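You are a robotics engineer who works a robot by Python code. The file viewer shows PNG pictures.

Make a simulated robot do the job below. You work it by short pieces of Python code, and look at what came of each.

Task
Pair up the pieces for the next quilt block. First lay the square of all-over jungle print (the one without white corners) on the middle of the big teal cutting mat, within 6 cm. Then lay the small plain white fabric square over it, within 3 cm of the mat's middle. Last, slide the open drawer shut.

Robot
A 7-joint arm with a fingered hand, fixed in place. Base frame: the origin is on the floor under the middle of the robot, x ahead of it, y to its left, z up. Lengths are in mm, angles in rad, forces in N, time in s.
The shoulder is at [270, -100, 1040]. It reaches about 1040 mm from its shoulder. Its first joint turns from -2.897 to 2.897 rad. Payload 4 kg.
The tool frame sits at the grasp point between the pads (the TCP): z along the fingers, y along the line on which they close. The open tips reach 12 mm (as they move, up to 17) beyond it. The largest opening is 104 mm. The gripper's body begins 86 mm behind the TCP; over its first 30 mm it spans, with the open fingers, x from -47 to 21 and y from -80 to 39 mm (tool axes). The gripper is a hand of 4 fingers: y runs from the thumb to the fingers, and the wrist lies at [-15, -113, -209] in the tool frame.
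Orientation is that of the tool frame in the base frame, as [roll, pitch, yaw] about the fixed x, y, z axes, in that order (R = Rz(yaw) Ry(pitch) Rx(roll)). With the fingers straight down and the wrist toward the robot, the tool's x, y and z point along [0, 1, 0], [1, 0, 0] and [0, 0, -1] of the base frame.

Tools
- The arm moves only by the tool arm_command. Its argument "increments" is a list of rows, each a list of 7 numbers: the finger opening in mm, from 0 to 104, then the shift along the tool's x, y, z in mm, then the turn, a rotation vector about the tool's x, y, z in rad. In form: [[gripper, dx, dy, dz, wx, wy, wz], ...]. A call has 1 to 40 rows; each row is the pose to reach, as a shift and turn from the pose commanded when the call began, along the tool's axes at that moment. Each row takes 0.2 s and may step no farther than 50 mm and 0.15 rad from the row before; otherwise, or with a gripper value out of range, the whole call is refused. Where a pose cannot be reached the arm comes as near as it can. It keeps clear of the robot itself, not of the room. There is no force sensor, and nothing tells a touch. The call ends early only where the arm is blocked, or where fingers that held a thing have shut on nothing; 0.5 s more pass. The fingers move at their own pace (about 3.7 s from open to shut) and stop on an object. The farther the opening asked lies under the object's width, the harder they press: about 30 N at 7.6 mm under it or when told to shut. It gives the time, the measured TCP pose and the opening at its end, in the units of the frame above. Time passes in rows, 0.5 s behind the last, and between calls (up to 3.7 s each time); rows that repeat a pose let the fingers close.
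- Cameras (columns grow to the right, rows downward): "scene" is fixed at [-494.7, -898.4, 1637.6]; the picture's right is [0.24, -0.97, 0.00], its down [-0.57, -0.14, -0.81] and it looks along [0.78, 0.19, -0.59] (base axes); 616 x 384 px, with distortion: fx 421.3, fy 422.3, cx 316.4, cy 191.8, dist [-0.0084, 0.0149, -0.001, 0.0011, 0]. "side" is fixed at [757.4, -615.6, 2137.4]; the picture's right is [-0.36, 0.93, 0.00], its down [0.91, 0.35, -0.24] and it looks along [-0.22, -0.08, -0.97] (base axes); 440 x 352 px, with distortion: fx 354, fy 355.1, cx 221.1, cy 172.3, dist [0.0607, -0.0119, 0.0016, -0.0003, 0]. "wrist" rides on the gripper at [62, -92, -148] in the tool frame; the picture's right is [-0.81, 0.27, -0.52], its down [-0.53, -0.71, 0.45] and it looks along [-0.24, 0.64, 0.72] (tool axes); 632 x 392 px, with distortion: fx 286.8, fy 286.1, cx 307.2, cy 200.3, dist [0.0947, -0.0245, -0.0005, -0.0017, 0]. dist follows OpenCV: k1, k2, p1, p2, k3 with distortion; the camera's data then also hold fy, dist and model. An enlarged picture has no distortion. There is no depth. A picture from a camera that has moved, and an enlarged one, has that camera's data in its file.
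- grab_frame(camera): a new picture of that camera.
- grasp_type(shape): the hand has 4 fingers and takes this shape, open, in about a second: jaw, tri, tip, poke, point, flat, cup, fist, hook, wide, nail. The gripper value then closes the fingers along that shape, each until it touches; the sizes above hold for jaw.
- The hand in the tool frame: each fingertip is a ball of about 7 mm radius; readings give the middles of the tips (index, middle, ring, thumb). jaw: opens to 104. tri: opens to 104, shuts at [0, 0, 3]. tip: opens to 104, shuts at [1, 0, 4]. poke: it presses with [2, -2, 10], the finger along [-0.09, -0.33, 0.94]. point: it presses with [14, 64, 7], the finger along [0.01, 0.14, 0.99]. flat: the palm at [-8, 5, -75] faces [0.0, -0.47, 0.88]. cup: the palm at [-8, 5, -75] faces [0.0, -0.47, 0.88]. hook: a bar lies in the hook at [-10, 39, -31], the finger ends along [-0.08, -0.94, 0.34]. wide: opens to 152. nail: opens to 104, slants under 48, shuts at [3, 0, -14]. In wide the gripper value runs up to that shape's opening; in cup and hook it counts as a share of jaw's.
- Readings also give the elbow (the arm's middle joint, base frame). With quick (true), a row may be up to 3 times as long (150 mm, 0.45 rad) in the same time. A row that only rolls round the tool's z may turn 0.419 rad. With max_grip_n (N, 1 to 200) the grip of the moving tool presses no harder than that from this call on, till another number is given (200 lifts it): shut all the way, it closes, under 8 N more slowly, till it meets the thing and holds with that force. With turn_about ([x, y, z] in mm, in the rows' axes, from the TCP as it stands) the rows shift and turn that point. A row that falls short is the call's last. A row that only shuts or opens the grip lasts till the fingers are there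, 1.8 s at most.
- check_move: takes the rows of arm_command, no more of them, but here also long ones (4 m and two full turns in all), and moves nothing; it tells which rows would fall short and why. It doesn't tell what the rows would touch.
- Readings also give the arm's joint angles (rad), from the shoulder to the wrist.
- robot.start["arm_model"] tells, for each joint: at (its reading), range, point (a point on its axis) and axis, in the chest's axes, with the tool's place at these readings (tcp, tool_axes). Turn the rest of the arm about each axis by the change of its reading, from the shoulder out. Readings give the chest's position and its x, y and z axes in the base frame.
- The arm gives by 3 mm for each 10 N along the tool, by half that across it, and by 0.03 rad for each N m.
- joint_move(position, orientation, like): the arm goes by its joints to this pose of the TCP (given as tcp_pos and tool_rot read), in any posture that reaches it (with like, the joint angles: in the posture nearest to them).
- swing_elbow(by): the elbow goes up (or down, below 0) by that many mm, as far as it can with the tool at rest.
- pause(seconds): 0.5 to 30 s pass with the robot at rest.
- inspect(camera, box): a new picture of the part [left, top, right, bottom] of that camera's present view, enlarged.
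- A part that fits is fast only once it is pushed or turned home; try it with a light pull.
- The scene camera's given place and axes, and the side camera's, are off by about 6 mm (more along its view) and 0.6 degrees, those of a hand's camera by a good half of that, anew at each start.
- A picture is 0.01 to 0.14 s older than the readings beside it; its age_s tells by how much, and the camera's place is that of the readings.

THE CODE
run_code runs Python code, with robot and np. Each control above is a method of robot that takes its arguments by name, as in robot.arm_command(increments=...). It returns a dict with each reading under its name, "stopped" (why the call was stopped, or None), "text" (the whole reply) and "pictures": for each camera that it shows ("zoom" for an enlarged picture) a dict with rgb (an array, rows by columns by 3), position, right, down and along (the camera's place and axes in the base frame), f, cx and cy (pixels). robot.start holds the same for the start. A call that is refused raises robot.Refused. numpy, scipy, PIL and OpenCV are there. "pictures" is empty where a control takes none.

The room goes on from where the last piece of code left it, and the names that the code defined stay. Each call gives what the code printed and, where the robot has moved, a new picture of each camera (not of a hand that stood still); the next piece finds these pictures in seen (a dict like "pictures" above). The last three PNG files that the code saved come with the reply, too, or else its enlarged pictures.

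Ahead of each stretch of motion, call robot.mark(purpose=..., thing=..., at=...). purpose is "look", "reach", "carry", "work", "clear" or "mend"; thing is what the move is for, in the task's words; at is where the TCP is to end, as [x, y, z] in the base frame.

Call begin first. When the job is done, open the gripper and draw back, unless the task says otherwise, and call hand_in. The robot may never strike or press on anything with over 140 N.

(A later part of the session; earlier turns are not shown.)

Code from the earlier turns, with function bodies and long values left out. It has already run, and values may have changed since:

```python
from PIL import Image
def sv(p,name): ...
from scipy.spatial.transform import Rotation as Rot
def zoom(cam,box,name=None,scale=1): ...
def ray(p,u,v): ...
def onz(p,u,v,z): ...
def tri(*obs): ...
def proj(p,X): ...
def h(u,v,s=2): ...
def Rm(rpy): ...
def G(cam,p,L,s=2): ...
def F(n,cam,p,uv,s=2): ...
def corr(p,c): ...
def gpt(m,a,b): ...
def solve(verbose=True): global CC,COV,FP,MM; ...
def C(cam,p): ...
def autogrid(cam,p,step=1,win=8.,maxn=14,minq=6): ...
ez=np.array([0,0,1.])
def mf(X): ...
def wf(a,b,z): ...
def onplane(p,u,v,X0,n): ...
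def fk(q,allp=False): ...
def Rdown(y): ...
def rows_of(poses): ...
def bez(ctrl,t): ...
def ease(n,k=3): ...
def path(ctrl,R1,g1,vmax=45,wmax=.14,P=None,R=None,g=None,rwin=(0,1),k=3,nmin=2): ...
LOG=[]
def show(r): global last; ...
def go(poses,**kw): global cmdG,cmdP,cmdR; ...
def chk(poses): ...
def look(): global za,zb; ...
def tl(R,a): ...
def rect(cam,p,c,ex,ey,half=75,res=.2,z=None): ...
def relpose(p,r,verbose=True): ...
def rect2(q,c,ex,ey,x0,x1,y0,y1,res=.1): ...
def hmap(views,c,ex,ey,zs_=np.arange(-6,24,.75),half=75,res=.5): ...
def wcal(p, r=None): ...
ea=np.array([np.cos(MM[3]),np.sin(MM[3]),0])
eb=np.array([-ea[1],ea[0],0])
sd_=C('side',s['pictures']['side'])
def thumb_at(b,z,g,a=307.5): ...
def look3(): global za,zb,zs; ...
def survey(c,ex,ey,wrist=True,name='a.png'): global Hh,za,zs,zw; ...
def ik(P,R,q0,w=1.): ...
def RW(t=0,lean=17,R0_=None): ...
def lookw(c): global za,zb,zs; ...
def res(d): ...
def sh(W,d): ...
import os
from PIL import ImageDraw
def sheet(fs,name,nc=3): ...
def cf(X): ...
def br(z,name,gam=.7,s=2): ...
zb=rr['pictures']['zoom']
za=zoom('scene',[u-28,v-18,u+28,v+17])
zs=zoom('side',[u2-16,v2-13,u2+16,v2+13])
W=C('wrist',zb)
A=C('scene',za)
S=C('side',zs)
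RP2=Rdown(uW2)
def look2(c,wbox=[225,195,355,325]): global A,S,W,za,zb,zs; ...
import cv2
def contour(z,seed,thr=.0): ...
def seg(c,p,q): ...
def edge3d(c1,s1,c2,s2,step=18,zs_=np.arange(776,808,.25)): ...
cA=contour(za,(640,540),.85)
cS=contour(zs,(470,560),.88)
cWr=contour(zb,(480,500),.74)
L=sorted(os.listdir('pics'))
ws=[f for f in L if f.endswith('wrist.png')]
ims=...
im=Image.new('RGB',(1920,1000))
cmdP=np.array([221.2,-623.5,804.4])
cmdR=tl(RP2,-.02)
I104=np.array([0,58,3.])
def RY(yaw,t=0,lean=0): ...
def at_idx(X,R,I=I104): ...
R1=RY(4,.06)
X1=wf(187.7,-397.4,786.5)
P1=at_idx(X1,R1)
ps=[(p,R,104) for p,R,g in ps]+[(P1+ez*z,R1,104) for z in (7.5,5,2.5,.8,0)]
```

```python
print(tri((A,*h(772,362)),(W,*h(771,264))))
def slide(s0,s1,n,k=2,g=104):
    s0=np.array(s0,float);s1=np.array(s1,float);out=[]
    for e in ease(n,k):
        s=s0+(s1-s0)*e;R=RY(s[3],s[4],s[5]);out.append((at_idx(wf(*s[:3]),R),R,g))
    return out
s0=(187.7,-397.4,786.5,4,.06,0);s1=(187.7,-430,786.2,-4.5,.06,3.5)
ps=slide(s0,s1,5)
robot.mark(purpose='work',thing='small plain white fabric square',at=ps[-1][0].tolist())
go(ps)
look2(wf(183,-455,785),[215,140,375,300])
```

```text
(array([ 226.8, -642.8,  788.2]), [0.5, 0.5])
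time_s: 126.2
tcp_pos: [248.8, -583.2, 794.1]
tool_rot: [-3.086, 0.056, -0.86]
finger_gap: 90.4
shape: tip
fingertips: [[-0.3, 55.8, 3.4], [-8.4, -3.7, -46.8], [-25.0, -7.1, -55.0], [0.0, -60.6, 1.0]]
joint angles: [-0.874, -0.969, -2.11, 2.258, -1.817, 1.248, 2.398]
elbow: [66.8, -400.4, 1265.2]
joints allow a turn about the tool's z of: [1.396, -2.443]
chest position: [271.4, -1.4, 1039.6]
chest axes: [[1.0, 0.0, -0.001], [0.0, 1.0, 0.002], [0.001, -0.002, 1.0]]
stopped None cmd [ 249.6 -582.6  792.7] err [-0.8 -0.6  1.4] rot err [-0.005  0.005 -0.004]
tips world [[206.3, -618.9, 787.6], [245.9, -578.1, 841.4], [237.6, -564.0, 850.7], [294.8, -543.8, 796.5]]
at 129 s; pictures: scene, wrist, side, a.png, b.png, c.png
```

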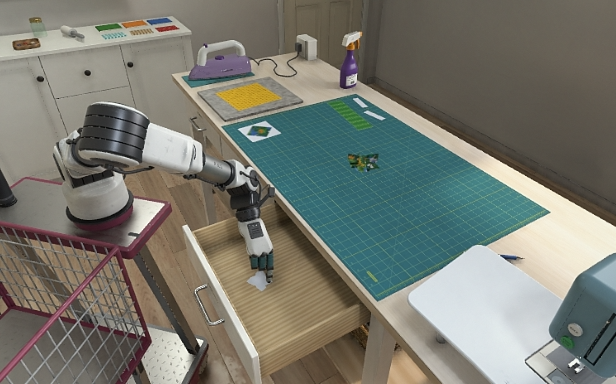

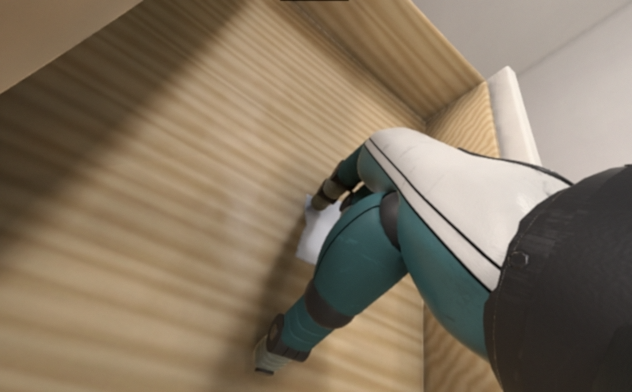

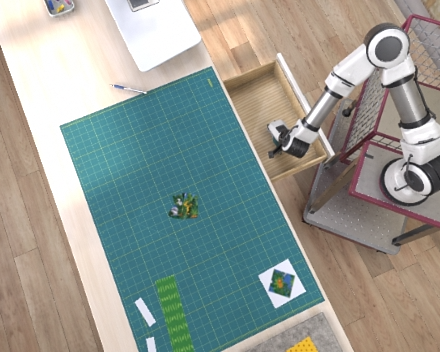

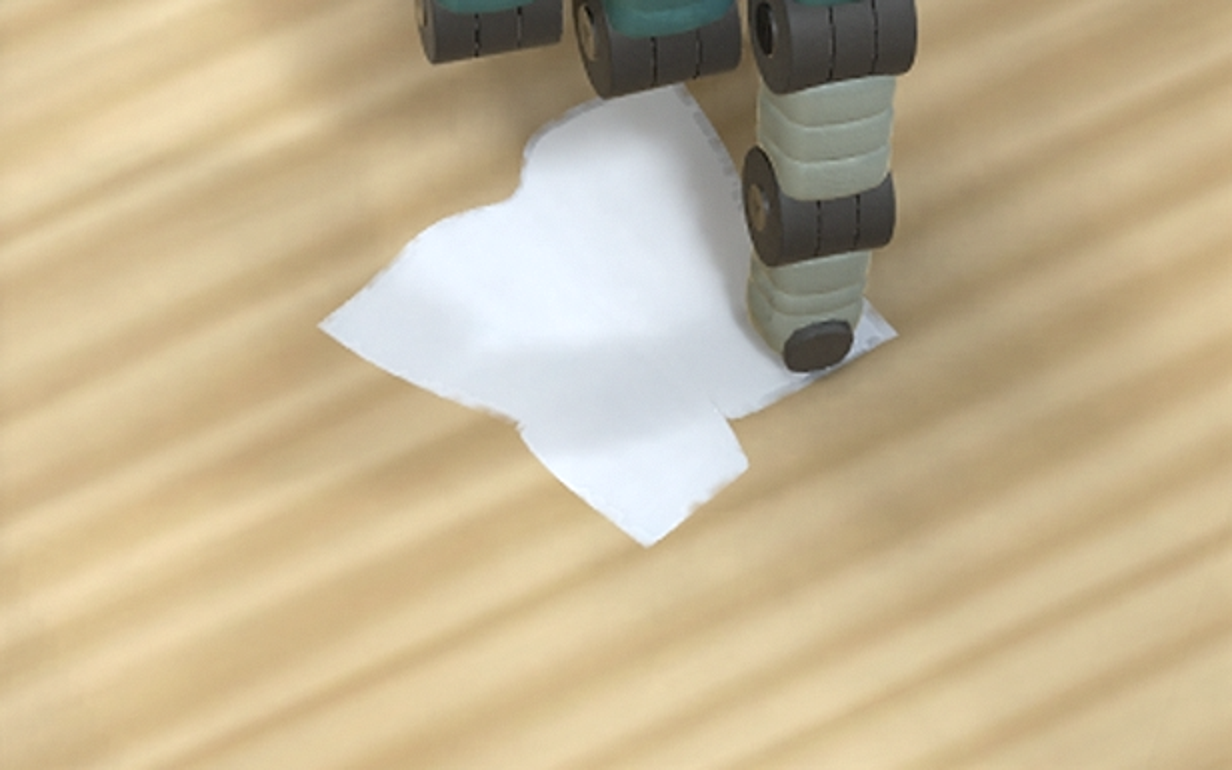

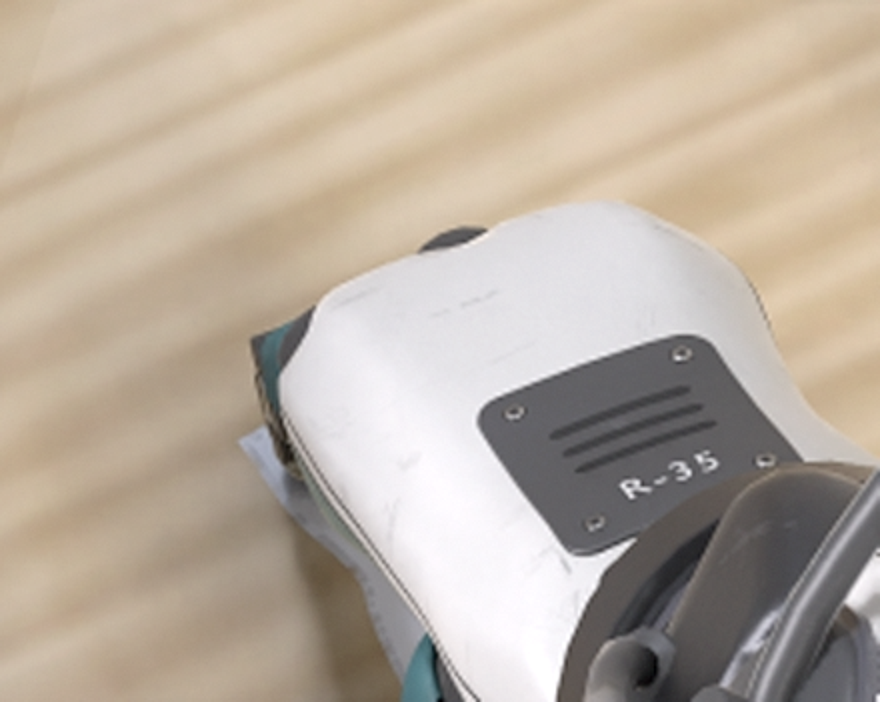

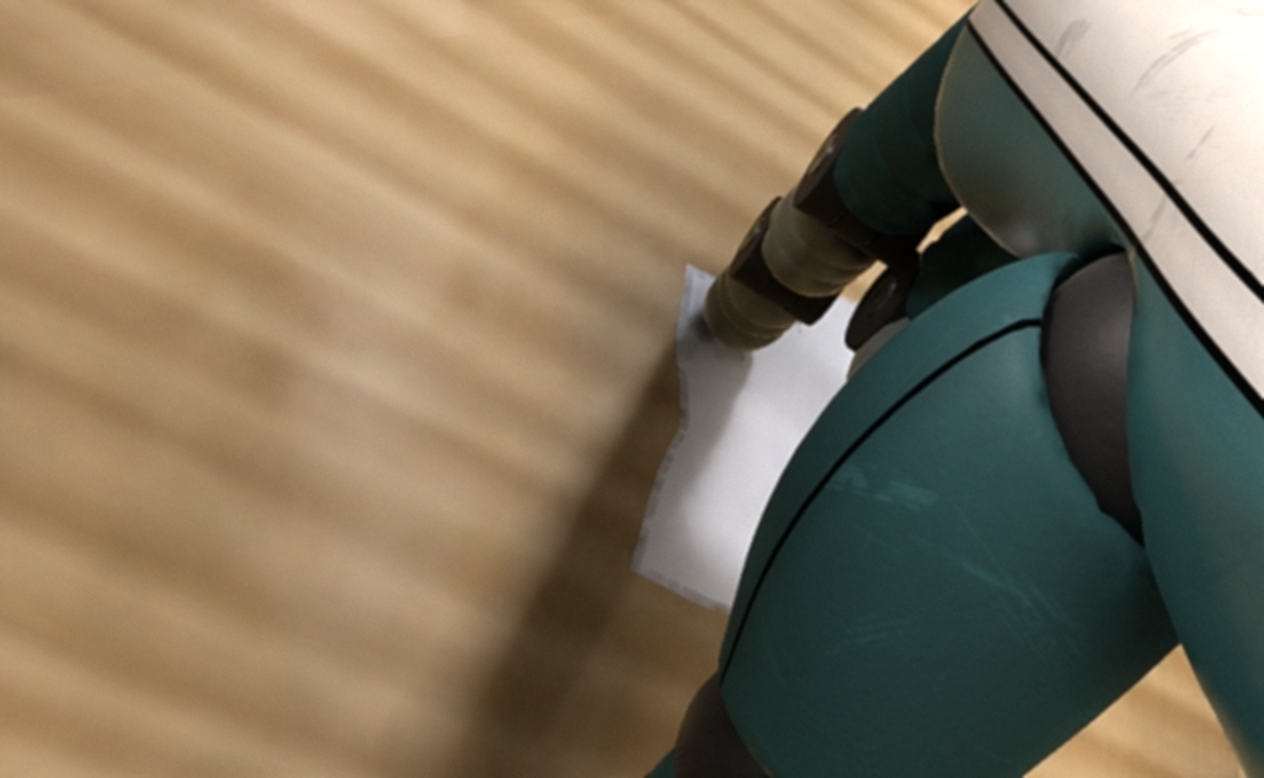

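```python
r=robot.check_move(increments=[[104,0,0,0,0,0,0]]);print(r['text'])
X,e=tri((A,*h(805,318)),(W,*h(747,311)));print(X,e,mf(X),cmdR.T@(X-np.array(last['tcp_pos'])))
X2,e=tri((A,*h(822,204)),(W,*h(785,262)));print('DIP',X2,e,cmdR.T@(X2-np.array(last['tcp_pos'])))
for uv in ((318,327),(648,548),(898,334),(682,84)): print(mf(onz(A,*h(*uv),782.2)))
u2,v2=proj(sd_,wf(230,-550,800))[0];zs2=zoom('side',[u2-45,v2-36,u2+45,v2+36]);br(zs2,'b.png',1)
S2=C('side',zs2)
for b in (-548,-552,-556,-560): print(b,[((proj(S2,wf(a,b,781.5))+.5)*2-.5).round() for a in (260,330)])
zw=zoom('wrist',[380,300,480,391]);br(zw,'c.png',1);W2=C('wrist',zw)
for b in (-548,-552,-556,-560): print(b,[((proj(W2,wf(a,b,781.5))+.5)*2-.5).round() for a in (60,120)])
```

```text
every row is in reach
fingertips at the last pose, as now bent (base frame): [[212.0, -615.0, 786.0], [246.0, -577.0, 841.0], [238.0, -564.0, 850.0], [295.0, -544.0, 796.0]]
[ 208.8 -615.1  784.4] [0.7, 0.7] [ 182.1 -431.   784.4] [-1.158 51.628  6.699]
DIP [ 212.7 -617.   800.8] [0.5, 0.5] [ 1.814 48.904 -9.779]
[ 152.2 -480.6  782.2]
[ 203.1 -461.1  782.2]
[ 188.5 -421.1  782.2]
[ 138.7 -426.   782.2]
-548 [array([[400., 311.]]), array([[327., 172.]])]
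-552 [array([[409., 308.]]), array([[335., 169.]])]
-556 [array([[417., 304.]]), array([[344., 165.]])]
-560 [array([[426., 301.]]), array([[352., 162.]])]
-548 [array([[ 499., 1168.]]), array([[522., 350.]])]
-552 [array([[ 534., 1181.]]), array([[552., 366.]])]
-556 [array([[ 569., 1193.]]), array([[581., 381.]])]
-560 [array([[ 603., 1205.]]), array([[611., 395.]])]
at 132 s; pictures: scene, wrist, side, b.png, c.png
```

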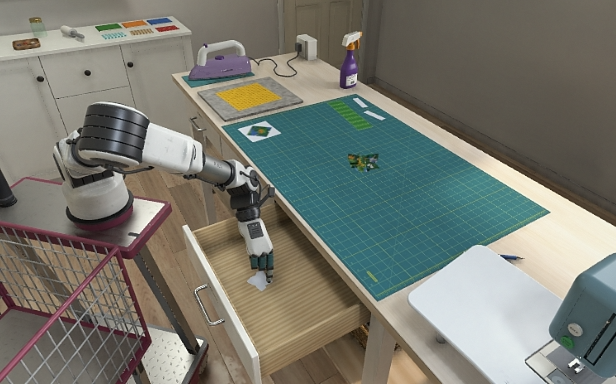

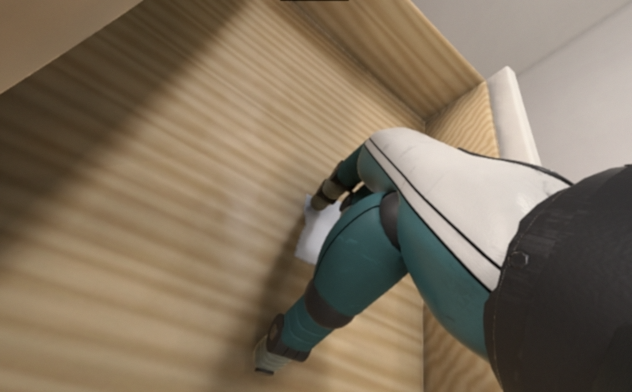

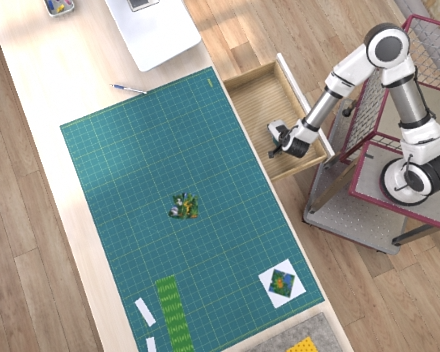

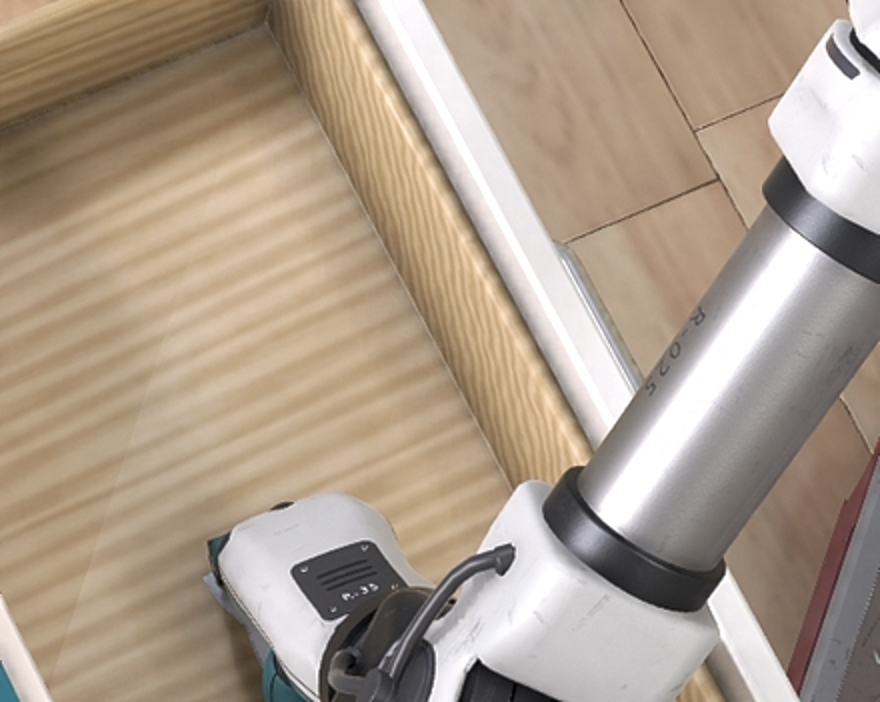

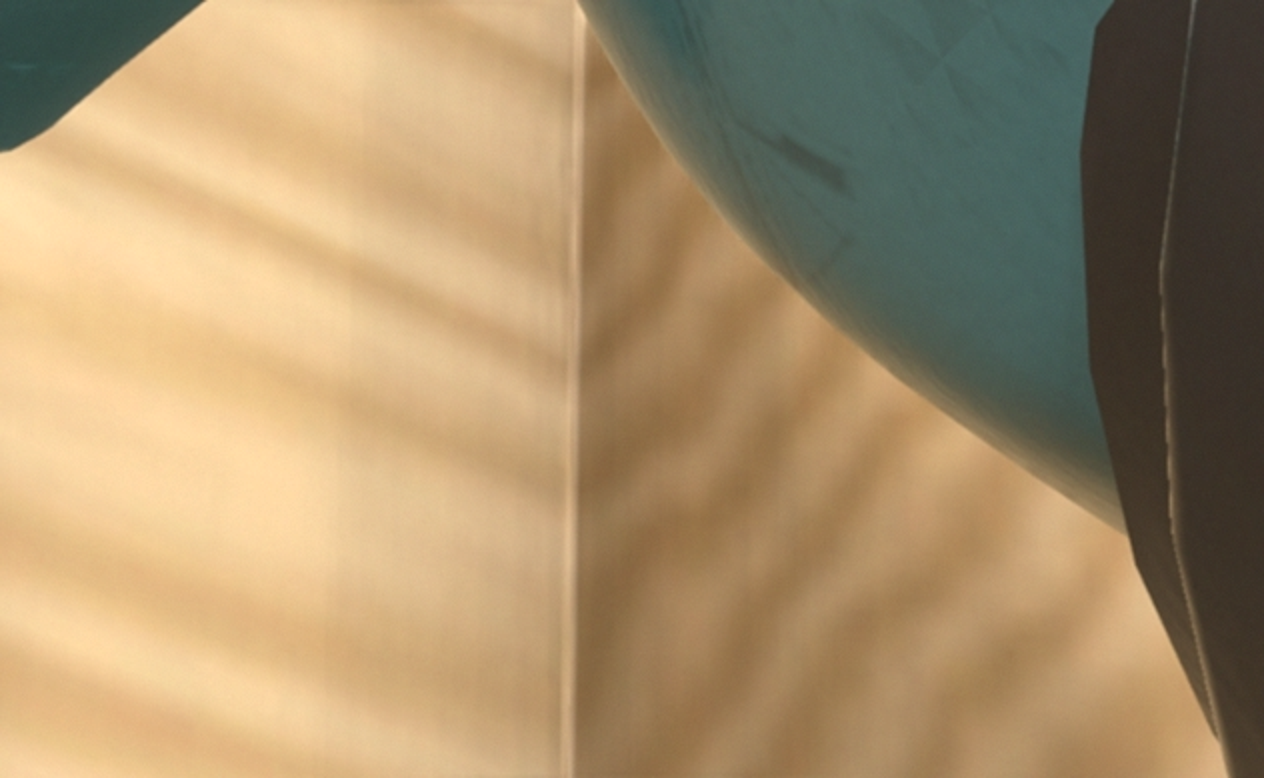

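```python
s2=(222,-492,786.2,5,.06,6)
ps=slide(s1,s2,8)
robot.mark(purpose='work',thing='small plain white fabric square',at=ps[-1][0].tolist())
chk(ps);go(ps)
look2(wf(205,-505,790),[215,140,375,300])
print(robot.check_move(increments=[[104,0,0,0,0,0,0]])['text'])
```

```text
8 every row is in reach
fingertips at the last pose, as now bent (base frame): [[143.0, -595.0, 786.0], [172.0, -553.0, 841.0], [162.0, -541.0, 851.0], [213.0, -511.0, 796.0]]
time_s: 135.4
tcp_pos: [175.8, -556.3, 795.3]
tool_rot: [-3.092, 0.1, -0.69]
finger_gap: 90.8
shape: tip
fingertips: [[-0.3, 47.6, 5.2], [-8.4, -3.7, -46.8], [-25.0, -7.1, -55.0], [0.0, -60.6, 1.0]]
joint angles: [-0.672, -0.913, -2.135, 2.36, -1.986, 1.117, 2.211]
elbow: [19.6, -342.0, 1283.8]
joints allow a turn about the tool's z of: [1.571, -1.92]
chest position: [271.3, -1.0, 1039.7]
chest axes: [[1.0, 0.0, -0.001], [0.0, 1.0, 0.0016], [0.001, -0.0016, 1.0]]
stopped None cmd [ 174.9 -556.1  792.7] err [ 0.9 -0.2  2.6] rot err [-0.011  0.004 -0.005]
tips world [[144.9, -592.1, 787.8], [173.8, -552.9, 842.8], [163.7, -540.6, 852.8], [214.5, -509.7, 797.3]]
every row is in reach
fingertips at the last pose, as now bent (base frame): [[144.0, -594.0, 785.0], [172.0, -553.0, 841.0], [162.0, -541.0, 851.0], [213.0, -511.0, 796.0]]
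at 139 s; pictures: scene, wrist, side, a.png, b.png, c.png
```

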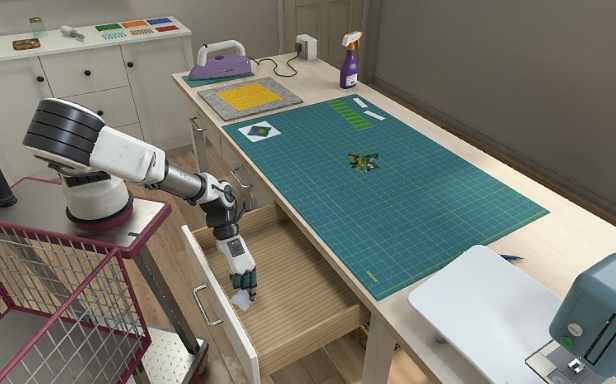

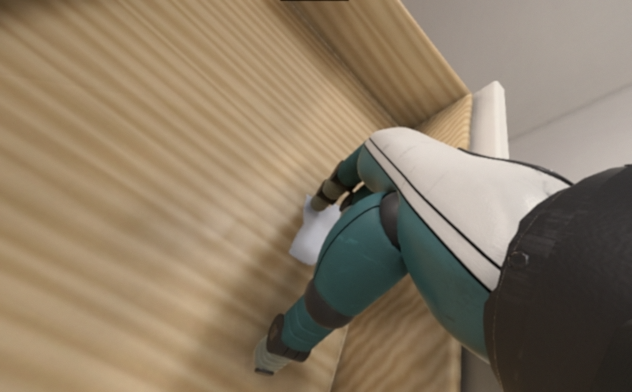

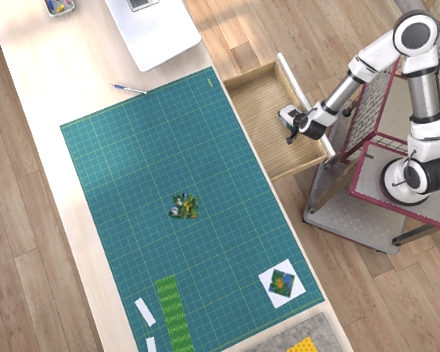

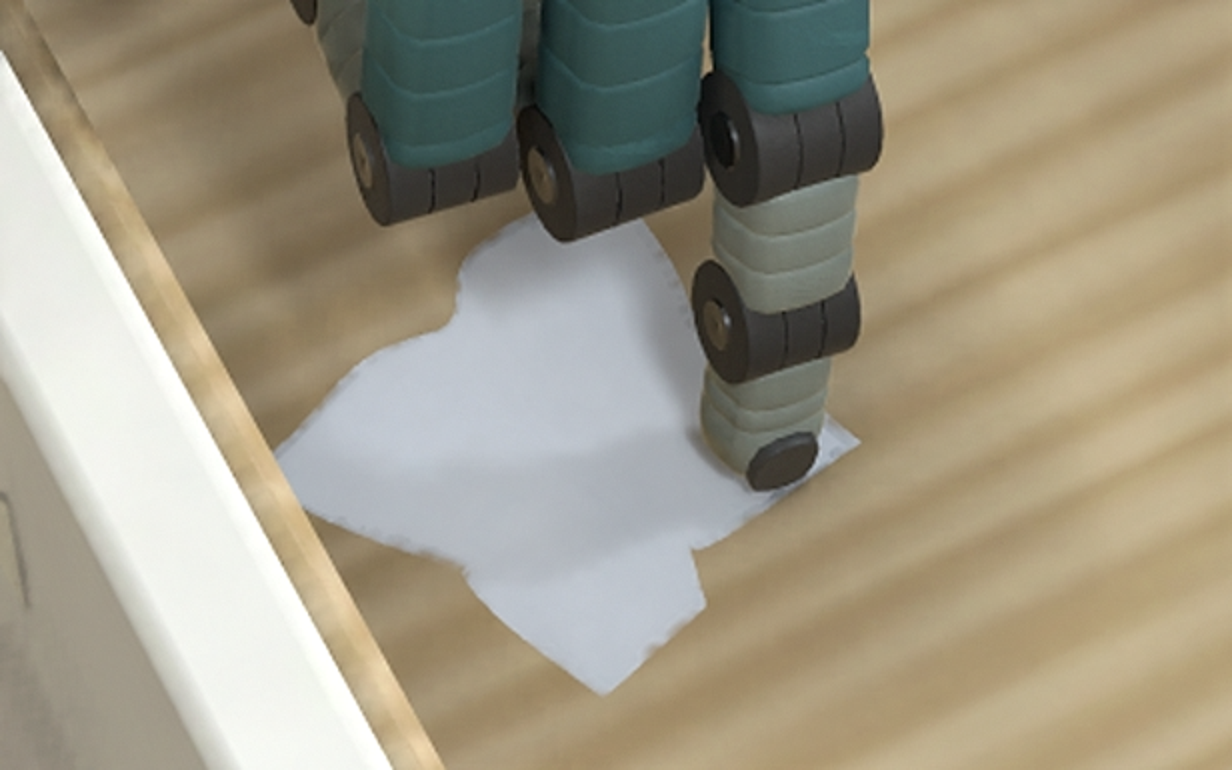

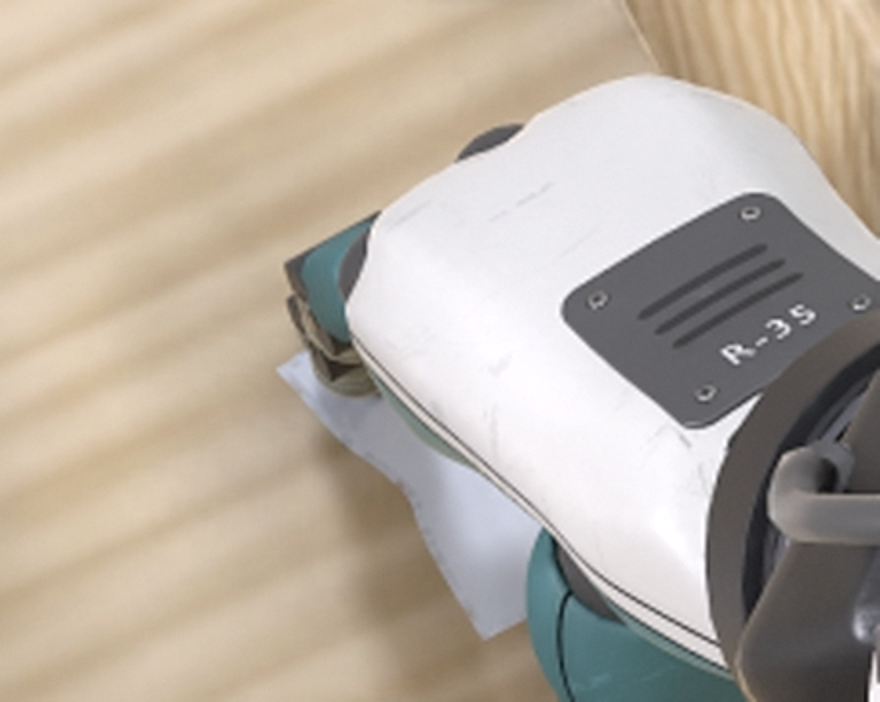

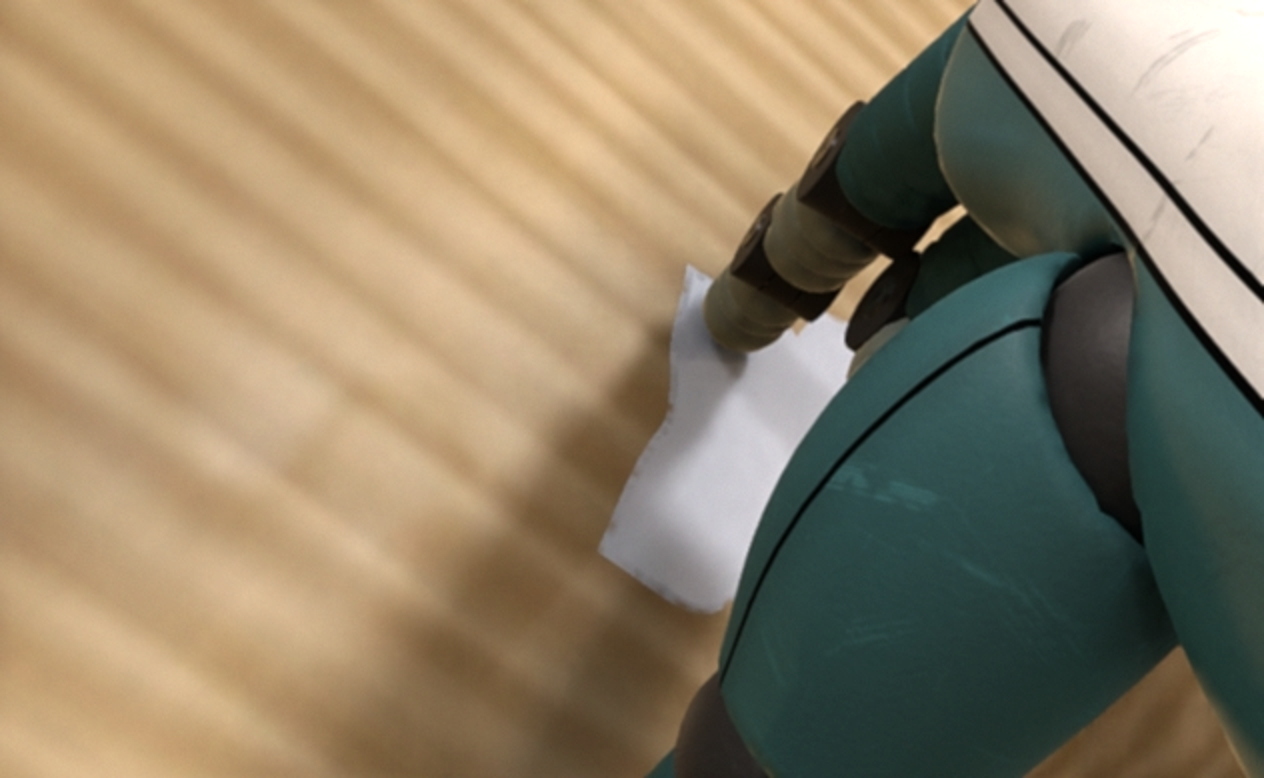

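```python
for uv in ((252,484),(606,696),(861,443)): print(mf(onz(A,*h(*uv),782.2)))
print('c_left',mf(onz(S,*h(485,641),782.2)))
print('wall foot',mf(onz(S,*h(628,2),781.5)),mf(onz(S,*h(660,70),781.5)))
X,e=tri((A,*h(760,425)),(W,*h(747,313)));print(X,e,mf(X))
```

```text
[ 187.5 -545.3  782.2]
[ 235.7 -522.3  782.2]
[ 217.6 -482.7  782.2]
c_left [ 166.1 -492.1  782.2]
wall foot [ 250.4 -558.3  781.5] [ 238.4 -557.7  781.5]
[ 141.7 -594.   788.9] [0.2, 0.2] [ 214.8 -493.3  788.9]
at 139 s; pictures: none, as the robot has not moved
```

```python
s3=(221,-505,785.5,5,.045,6);s4=(217.5,-512.3,785.2,5,.04,6)
ps=slide(s2,s3,3,k=0)+slide(s3,s4,3,k=0)
robot.mark(purpose='work',thing='small plain white fabric square',at=ps[-1][0].tolist())
go(ps)
look2(wf(205,-520,790),[215,140,375,300])
```

```text
time_s: 141.2
tcp_pos: [164.0, -539.4, 793.6]
tool_rot: [-3.119, 0.099, -0.696]
finger_gap: 90.3
shape: tip
fingertips: [[-0.1, 51.8, 4.4], [-8.4, -3.7, -46.8], [-25.0, -7.1, -55.0], [0.0, -60.6, 1.0]]
joint angles: [-0.646, -0.901, -2.154, 2.416, -2.053, 1.131, 2.271]
elbow: [16.5, -336.8, 1285.8]
joints allow a turn about the tool's z of: [1.571, -1.92]
chest position: [271.3, -1.1, 1039.7]
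chest axes: [[1.0, 0.0, -0.0009], [0.0, 1.0, 0.0017], [0.0009, -0.0017, 1.0]]
stopped None cmd [ 163.9 -538.4  790.5] err [ 0.1 -1.   3.1] rot err [-0.018  0.006 -0.001]
tips world [[130.4, -578.6, 788.1], [162.8, -535.0, 841.1], [152.8, -522.5, 850.9], [202.9, -492.9, 794.0]]
at 144 s; pictures: scene, wrist, side, a.png, b.png, c.png
```

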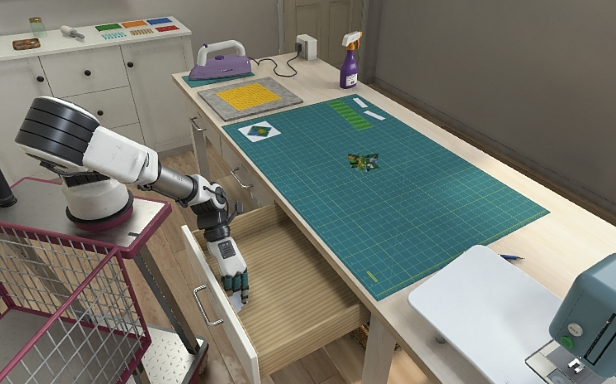

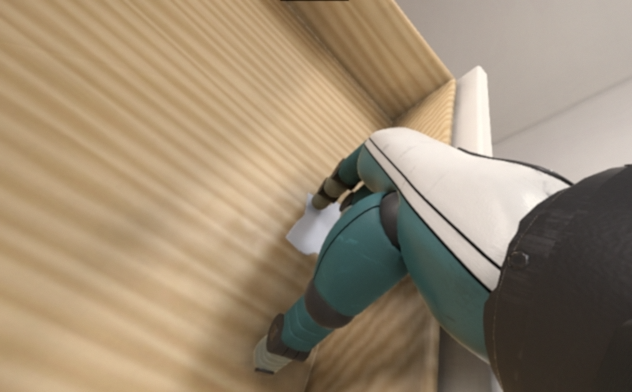

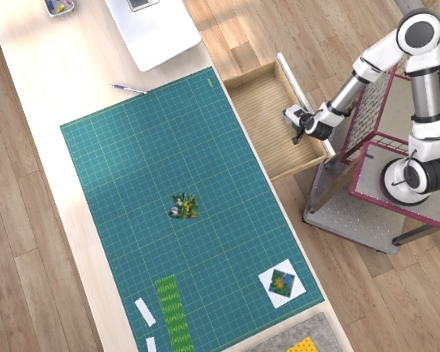

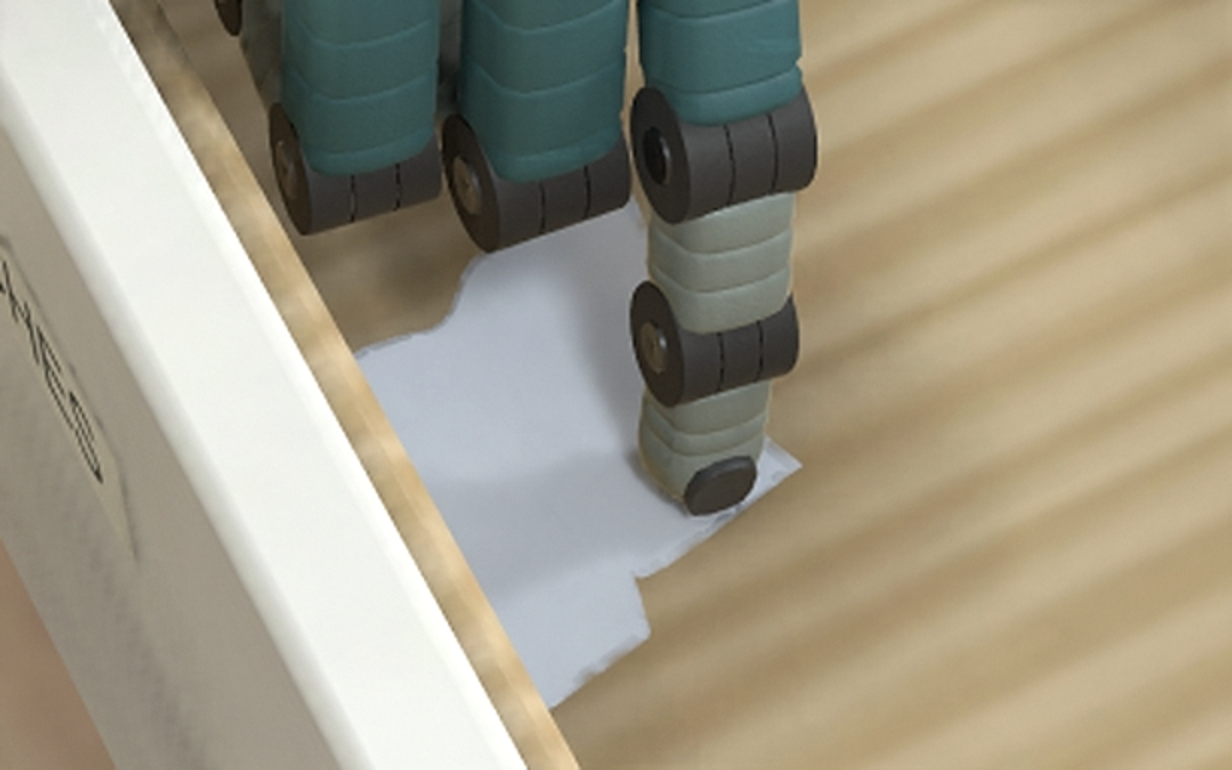

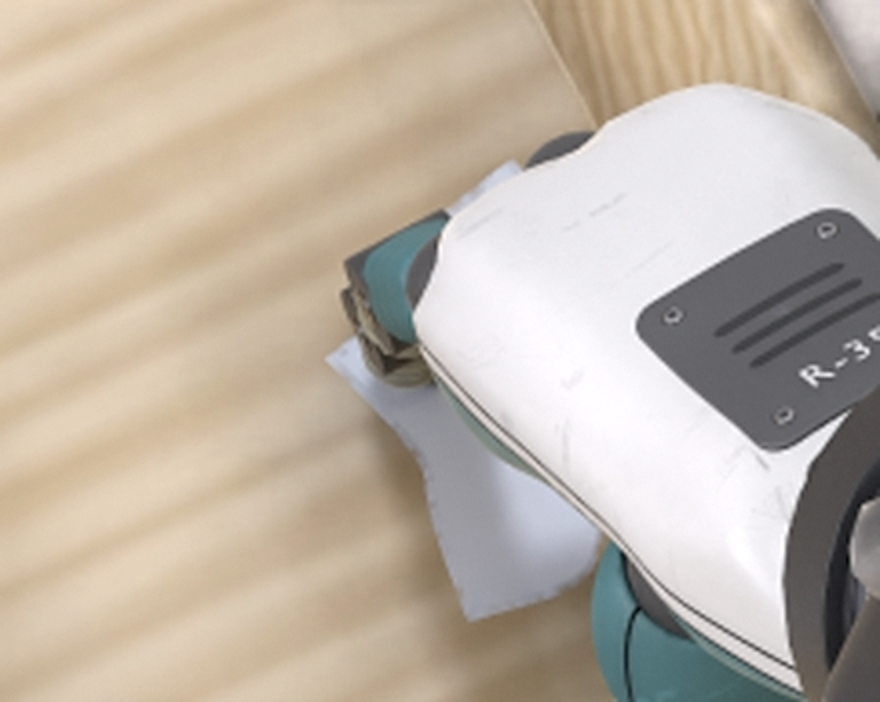

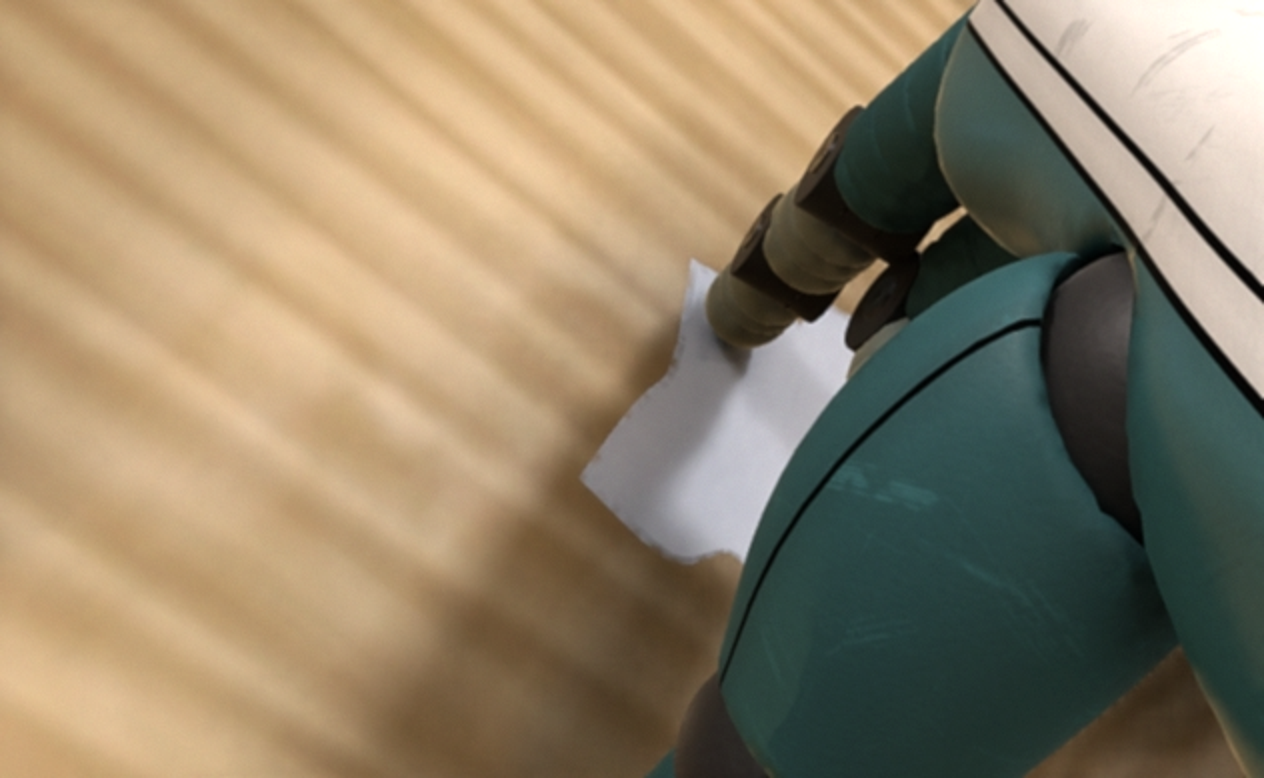

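```python
def edge3d(c1,s1,c2,s2,step=18,zs_=np.arange(776,812,.25)):
    for u,v in s1[::step]:
        o,d=ray(c1,*h(u,v));Xs=o+np.outer((zs_-o[2])/d[2],d)
        pp=(proj(c2,Xs)+.5)*2-.5
        D=np.linalg.norm(pp[:,None]-s2[None],axis=2).min(1);k=D.argmin()
        print(mf(Xs[k]),round(float(D[k]),1))
def T3(n,*o):
    X,e=tri(*[(c,*h(u,v)) for c,u,v in o]);print(n,mf(X),e);return X
T3('c_top',(A,802,466),(S,325,361),(W,692,259))
T3('c_top',(A,802,466),(W,692,259))
T3('c_top',(S,325,361),(W,692,259))
T3('c_left',(S,469,622),(W,580,478))
T3('notchT',(A,440,326),(W,727,551))
T3('notchI',(A,637,576),(W,801,323));
```

```text
c_top [ 216.2 -503.4  782.5] [0.5, 1.1, 1.0]
c_top [ 217.1 -503.8  782.9] [0.1, 0.1]
c_top [ 214.1 -502.3  785.9] [0.5, 0.5]
c_left [ 167.6 -503.   787.1] [0.3, 0.3]
notchT [ 177.  -531.1  782.5] [0.3, 0.3]
notchI [ 222.4 -526.2  783.4] [0.1, 0.1]
at 144 s; pictures: none, as the robot has not moved
```

```python
import time
class Cl:
    def __init__(s,n,ke=2.6e4,kc=5e4,kb=0,size=.063,r=.00065,muf=.6,mup=1.2,flip=0):
        g=np.linspace(-size/2,size/2,n);s.n=n
        s.x=np.array([[a,b,r] for a in g for b in g]);s.v=np.zeros_like(s.x);T=[]
        for i in range(n-1):
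            for j in range(n-1):
                a,b,c,d=i*n+j,(i+1)*n+j,(i+1)*n+j+1,i*n+j+1
                T+=[(a,b,c),(a,c,d)] if not flip else [(a,b,d),(b,c,d)]
        s.T=np.array(T);s.E=np.array(sorted({tuple(sorted((t[i],t[(i+1)%3]))) for t in T for i in range(3)}))
        s.D=np.zeros((len(s.E),n*n));s.D[np.arange(len(s.E)),s.E[:,0]]=-1;s.D[np.arange(len(s.E)),s.E[:,1]]=1
        s.L=np.linalg.norm(s.D@s.x,axis=1);s.ke,s.kc,s.r,s.muf=ke,kc,r,muf
    def run(s,Tt,pins=(),wall=None,dt=2e-4):
        # pins: (node, displacement xy, sink depth)
        N=int(Tt/dt);x0=s.x.copy();x,v=s.x,s.v;be=.4*np.sqrt(s.ke)
        for k in range(N):
            d=s.D@x;l=np.sqrt((d*d).sum(1))+1e-9;u=d/l[:,None]
            f=-s.D.T@(u*(s.ke*(l-s.L)+be*((s.D@v)*u).sum(1))[:,None]);f[:,2]-=9.81
            pen=s.r-x[:,2];Nn=np.where(pen>0,np.maximum(0,6*s.kc*pen-900*v[:,2]),0);f[:,2]+=Nn
            v+=dt*f;sp=np.hypot(v[:,0],v[:,1])+1e-12;v[:,:2]*=np.maximum(0,1-s.muf*Nn*dt/sp)[:,None]
            x+=dt*v
            if wall is not None:
                pe=x[:,:2]@wall[0]-wall[1];m=pe>0;x[m,:2]-=np.outer(pe[m],wall[0]);v[m]=0
            for i,dd,sk in pins:
                x[i,:2]=x0[i,:2]+np.array(dd)*(k+1)/N;x[i,2]=s.r-sk;v[i]=[dd[0]/Tt,dd[1]/Tt,0]
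    def draw(s,im,ox,oy,lab=''):
        P=(s.x[:,:2]-s.x[:,:2].mean(0))*[3500,-3500]+[ox,oy]
        for a,b in s.E: cv2.line(im,tuple(map(int,P[a])),tuple(map(int,P[b])),(120,120,120),1,cv2.LINE_AA)
        for p,z in zip(P,s.x[:,2]): cv2.circle(im,tuple(map(int,p)),2+int(max(z,0)*400),(255,0,0) if z>.002 else (0,0,0),-1)
        cv2.putText(im,lab+' z%.0f'%(s.x[:,2].max()*1e3),(ox-120,oy-120),0,.5,(0,0,200),1)
im=np.full((840,1400,3),255,np.uint8);t0=time.time()
for i,n in enumerate((5,7,9)):
    for j,dd in enumerate((.008,.012,.016,.02,.024)):
        c=Cl(n,ke=2.6e4*(n/5)**2);a,b=n//2,(n-1)*n+n//2
        c.run(.2,[(a,(dd,.001),5e-5),(b,(-dd,.002),5e-5)]);c.run(.3);c.draw(im,140+280*j,140+280*i,f'n{n} d{dd}')
Image.fromarray(im).save('a.png');print(time.time()-t0)
```

```text
2.5171284675598145
at 144 s; pictures: a.png
```

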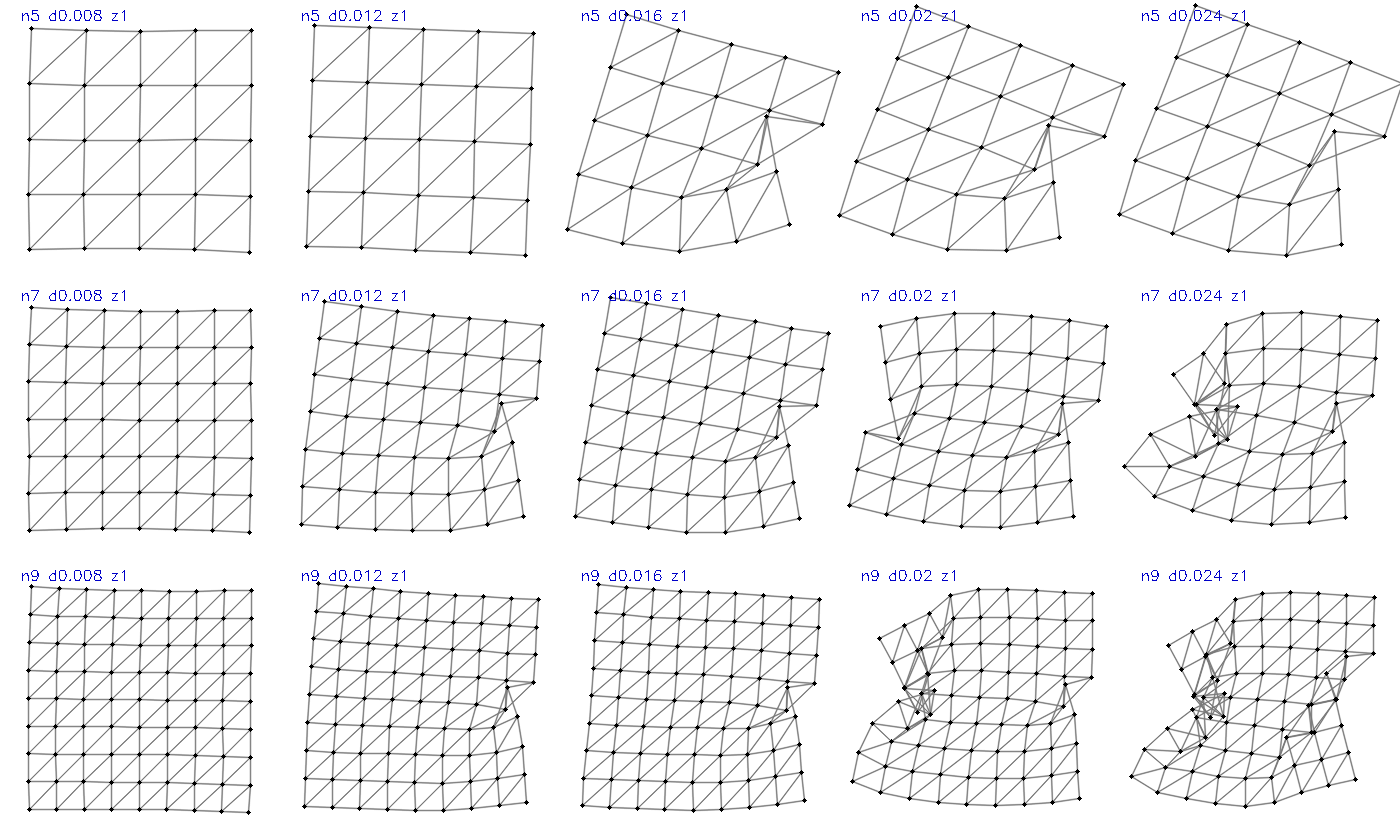

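```python
def sheet2(fs,name):
    im=Image.new('RGB',(1896,1176))
    for i,f in enumerate(fs):
        a=Image.open('pics/%03d_zoom.png'%f).convert('RGB').point(lambda x:int(255*(x/255)**.8));a=a.resize((int(a.width*1.5),int(a.height*1.5)),Image.BICUBIC)
        ImageDraw.Draw(a).text((5,5),str(f),fill=(255,0,0));im.paste(a,(948*(i%2),588*(i//2)))
    im.save(name)
sheet2([59,64,68,69],'a.png');sheet2([88,89,91,92],'b.png')
```

```text
at 144 s; pictures: a.png, b.png
```

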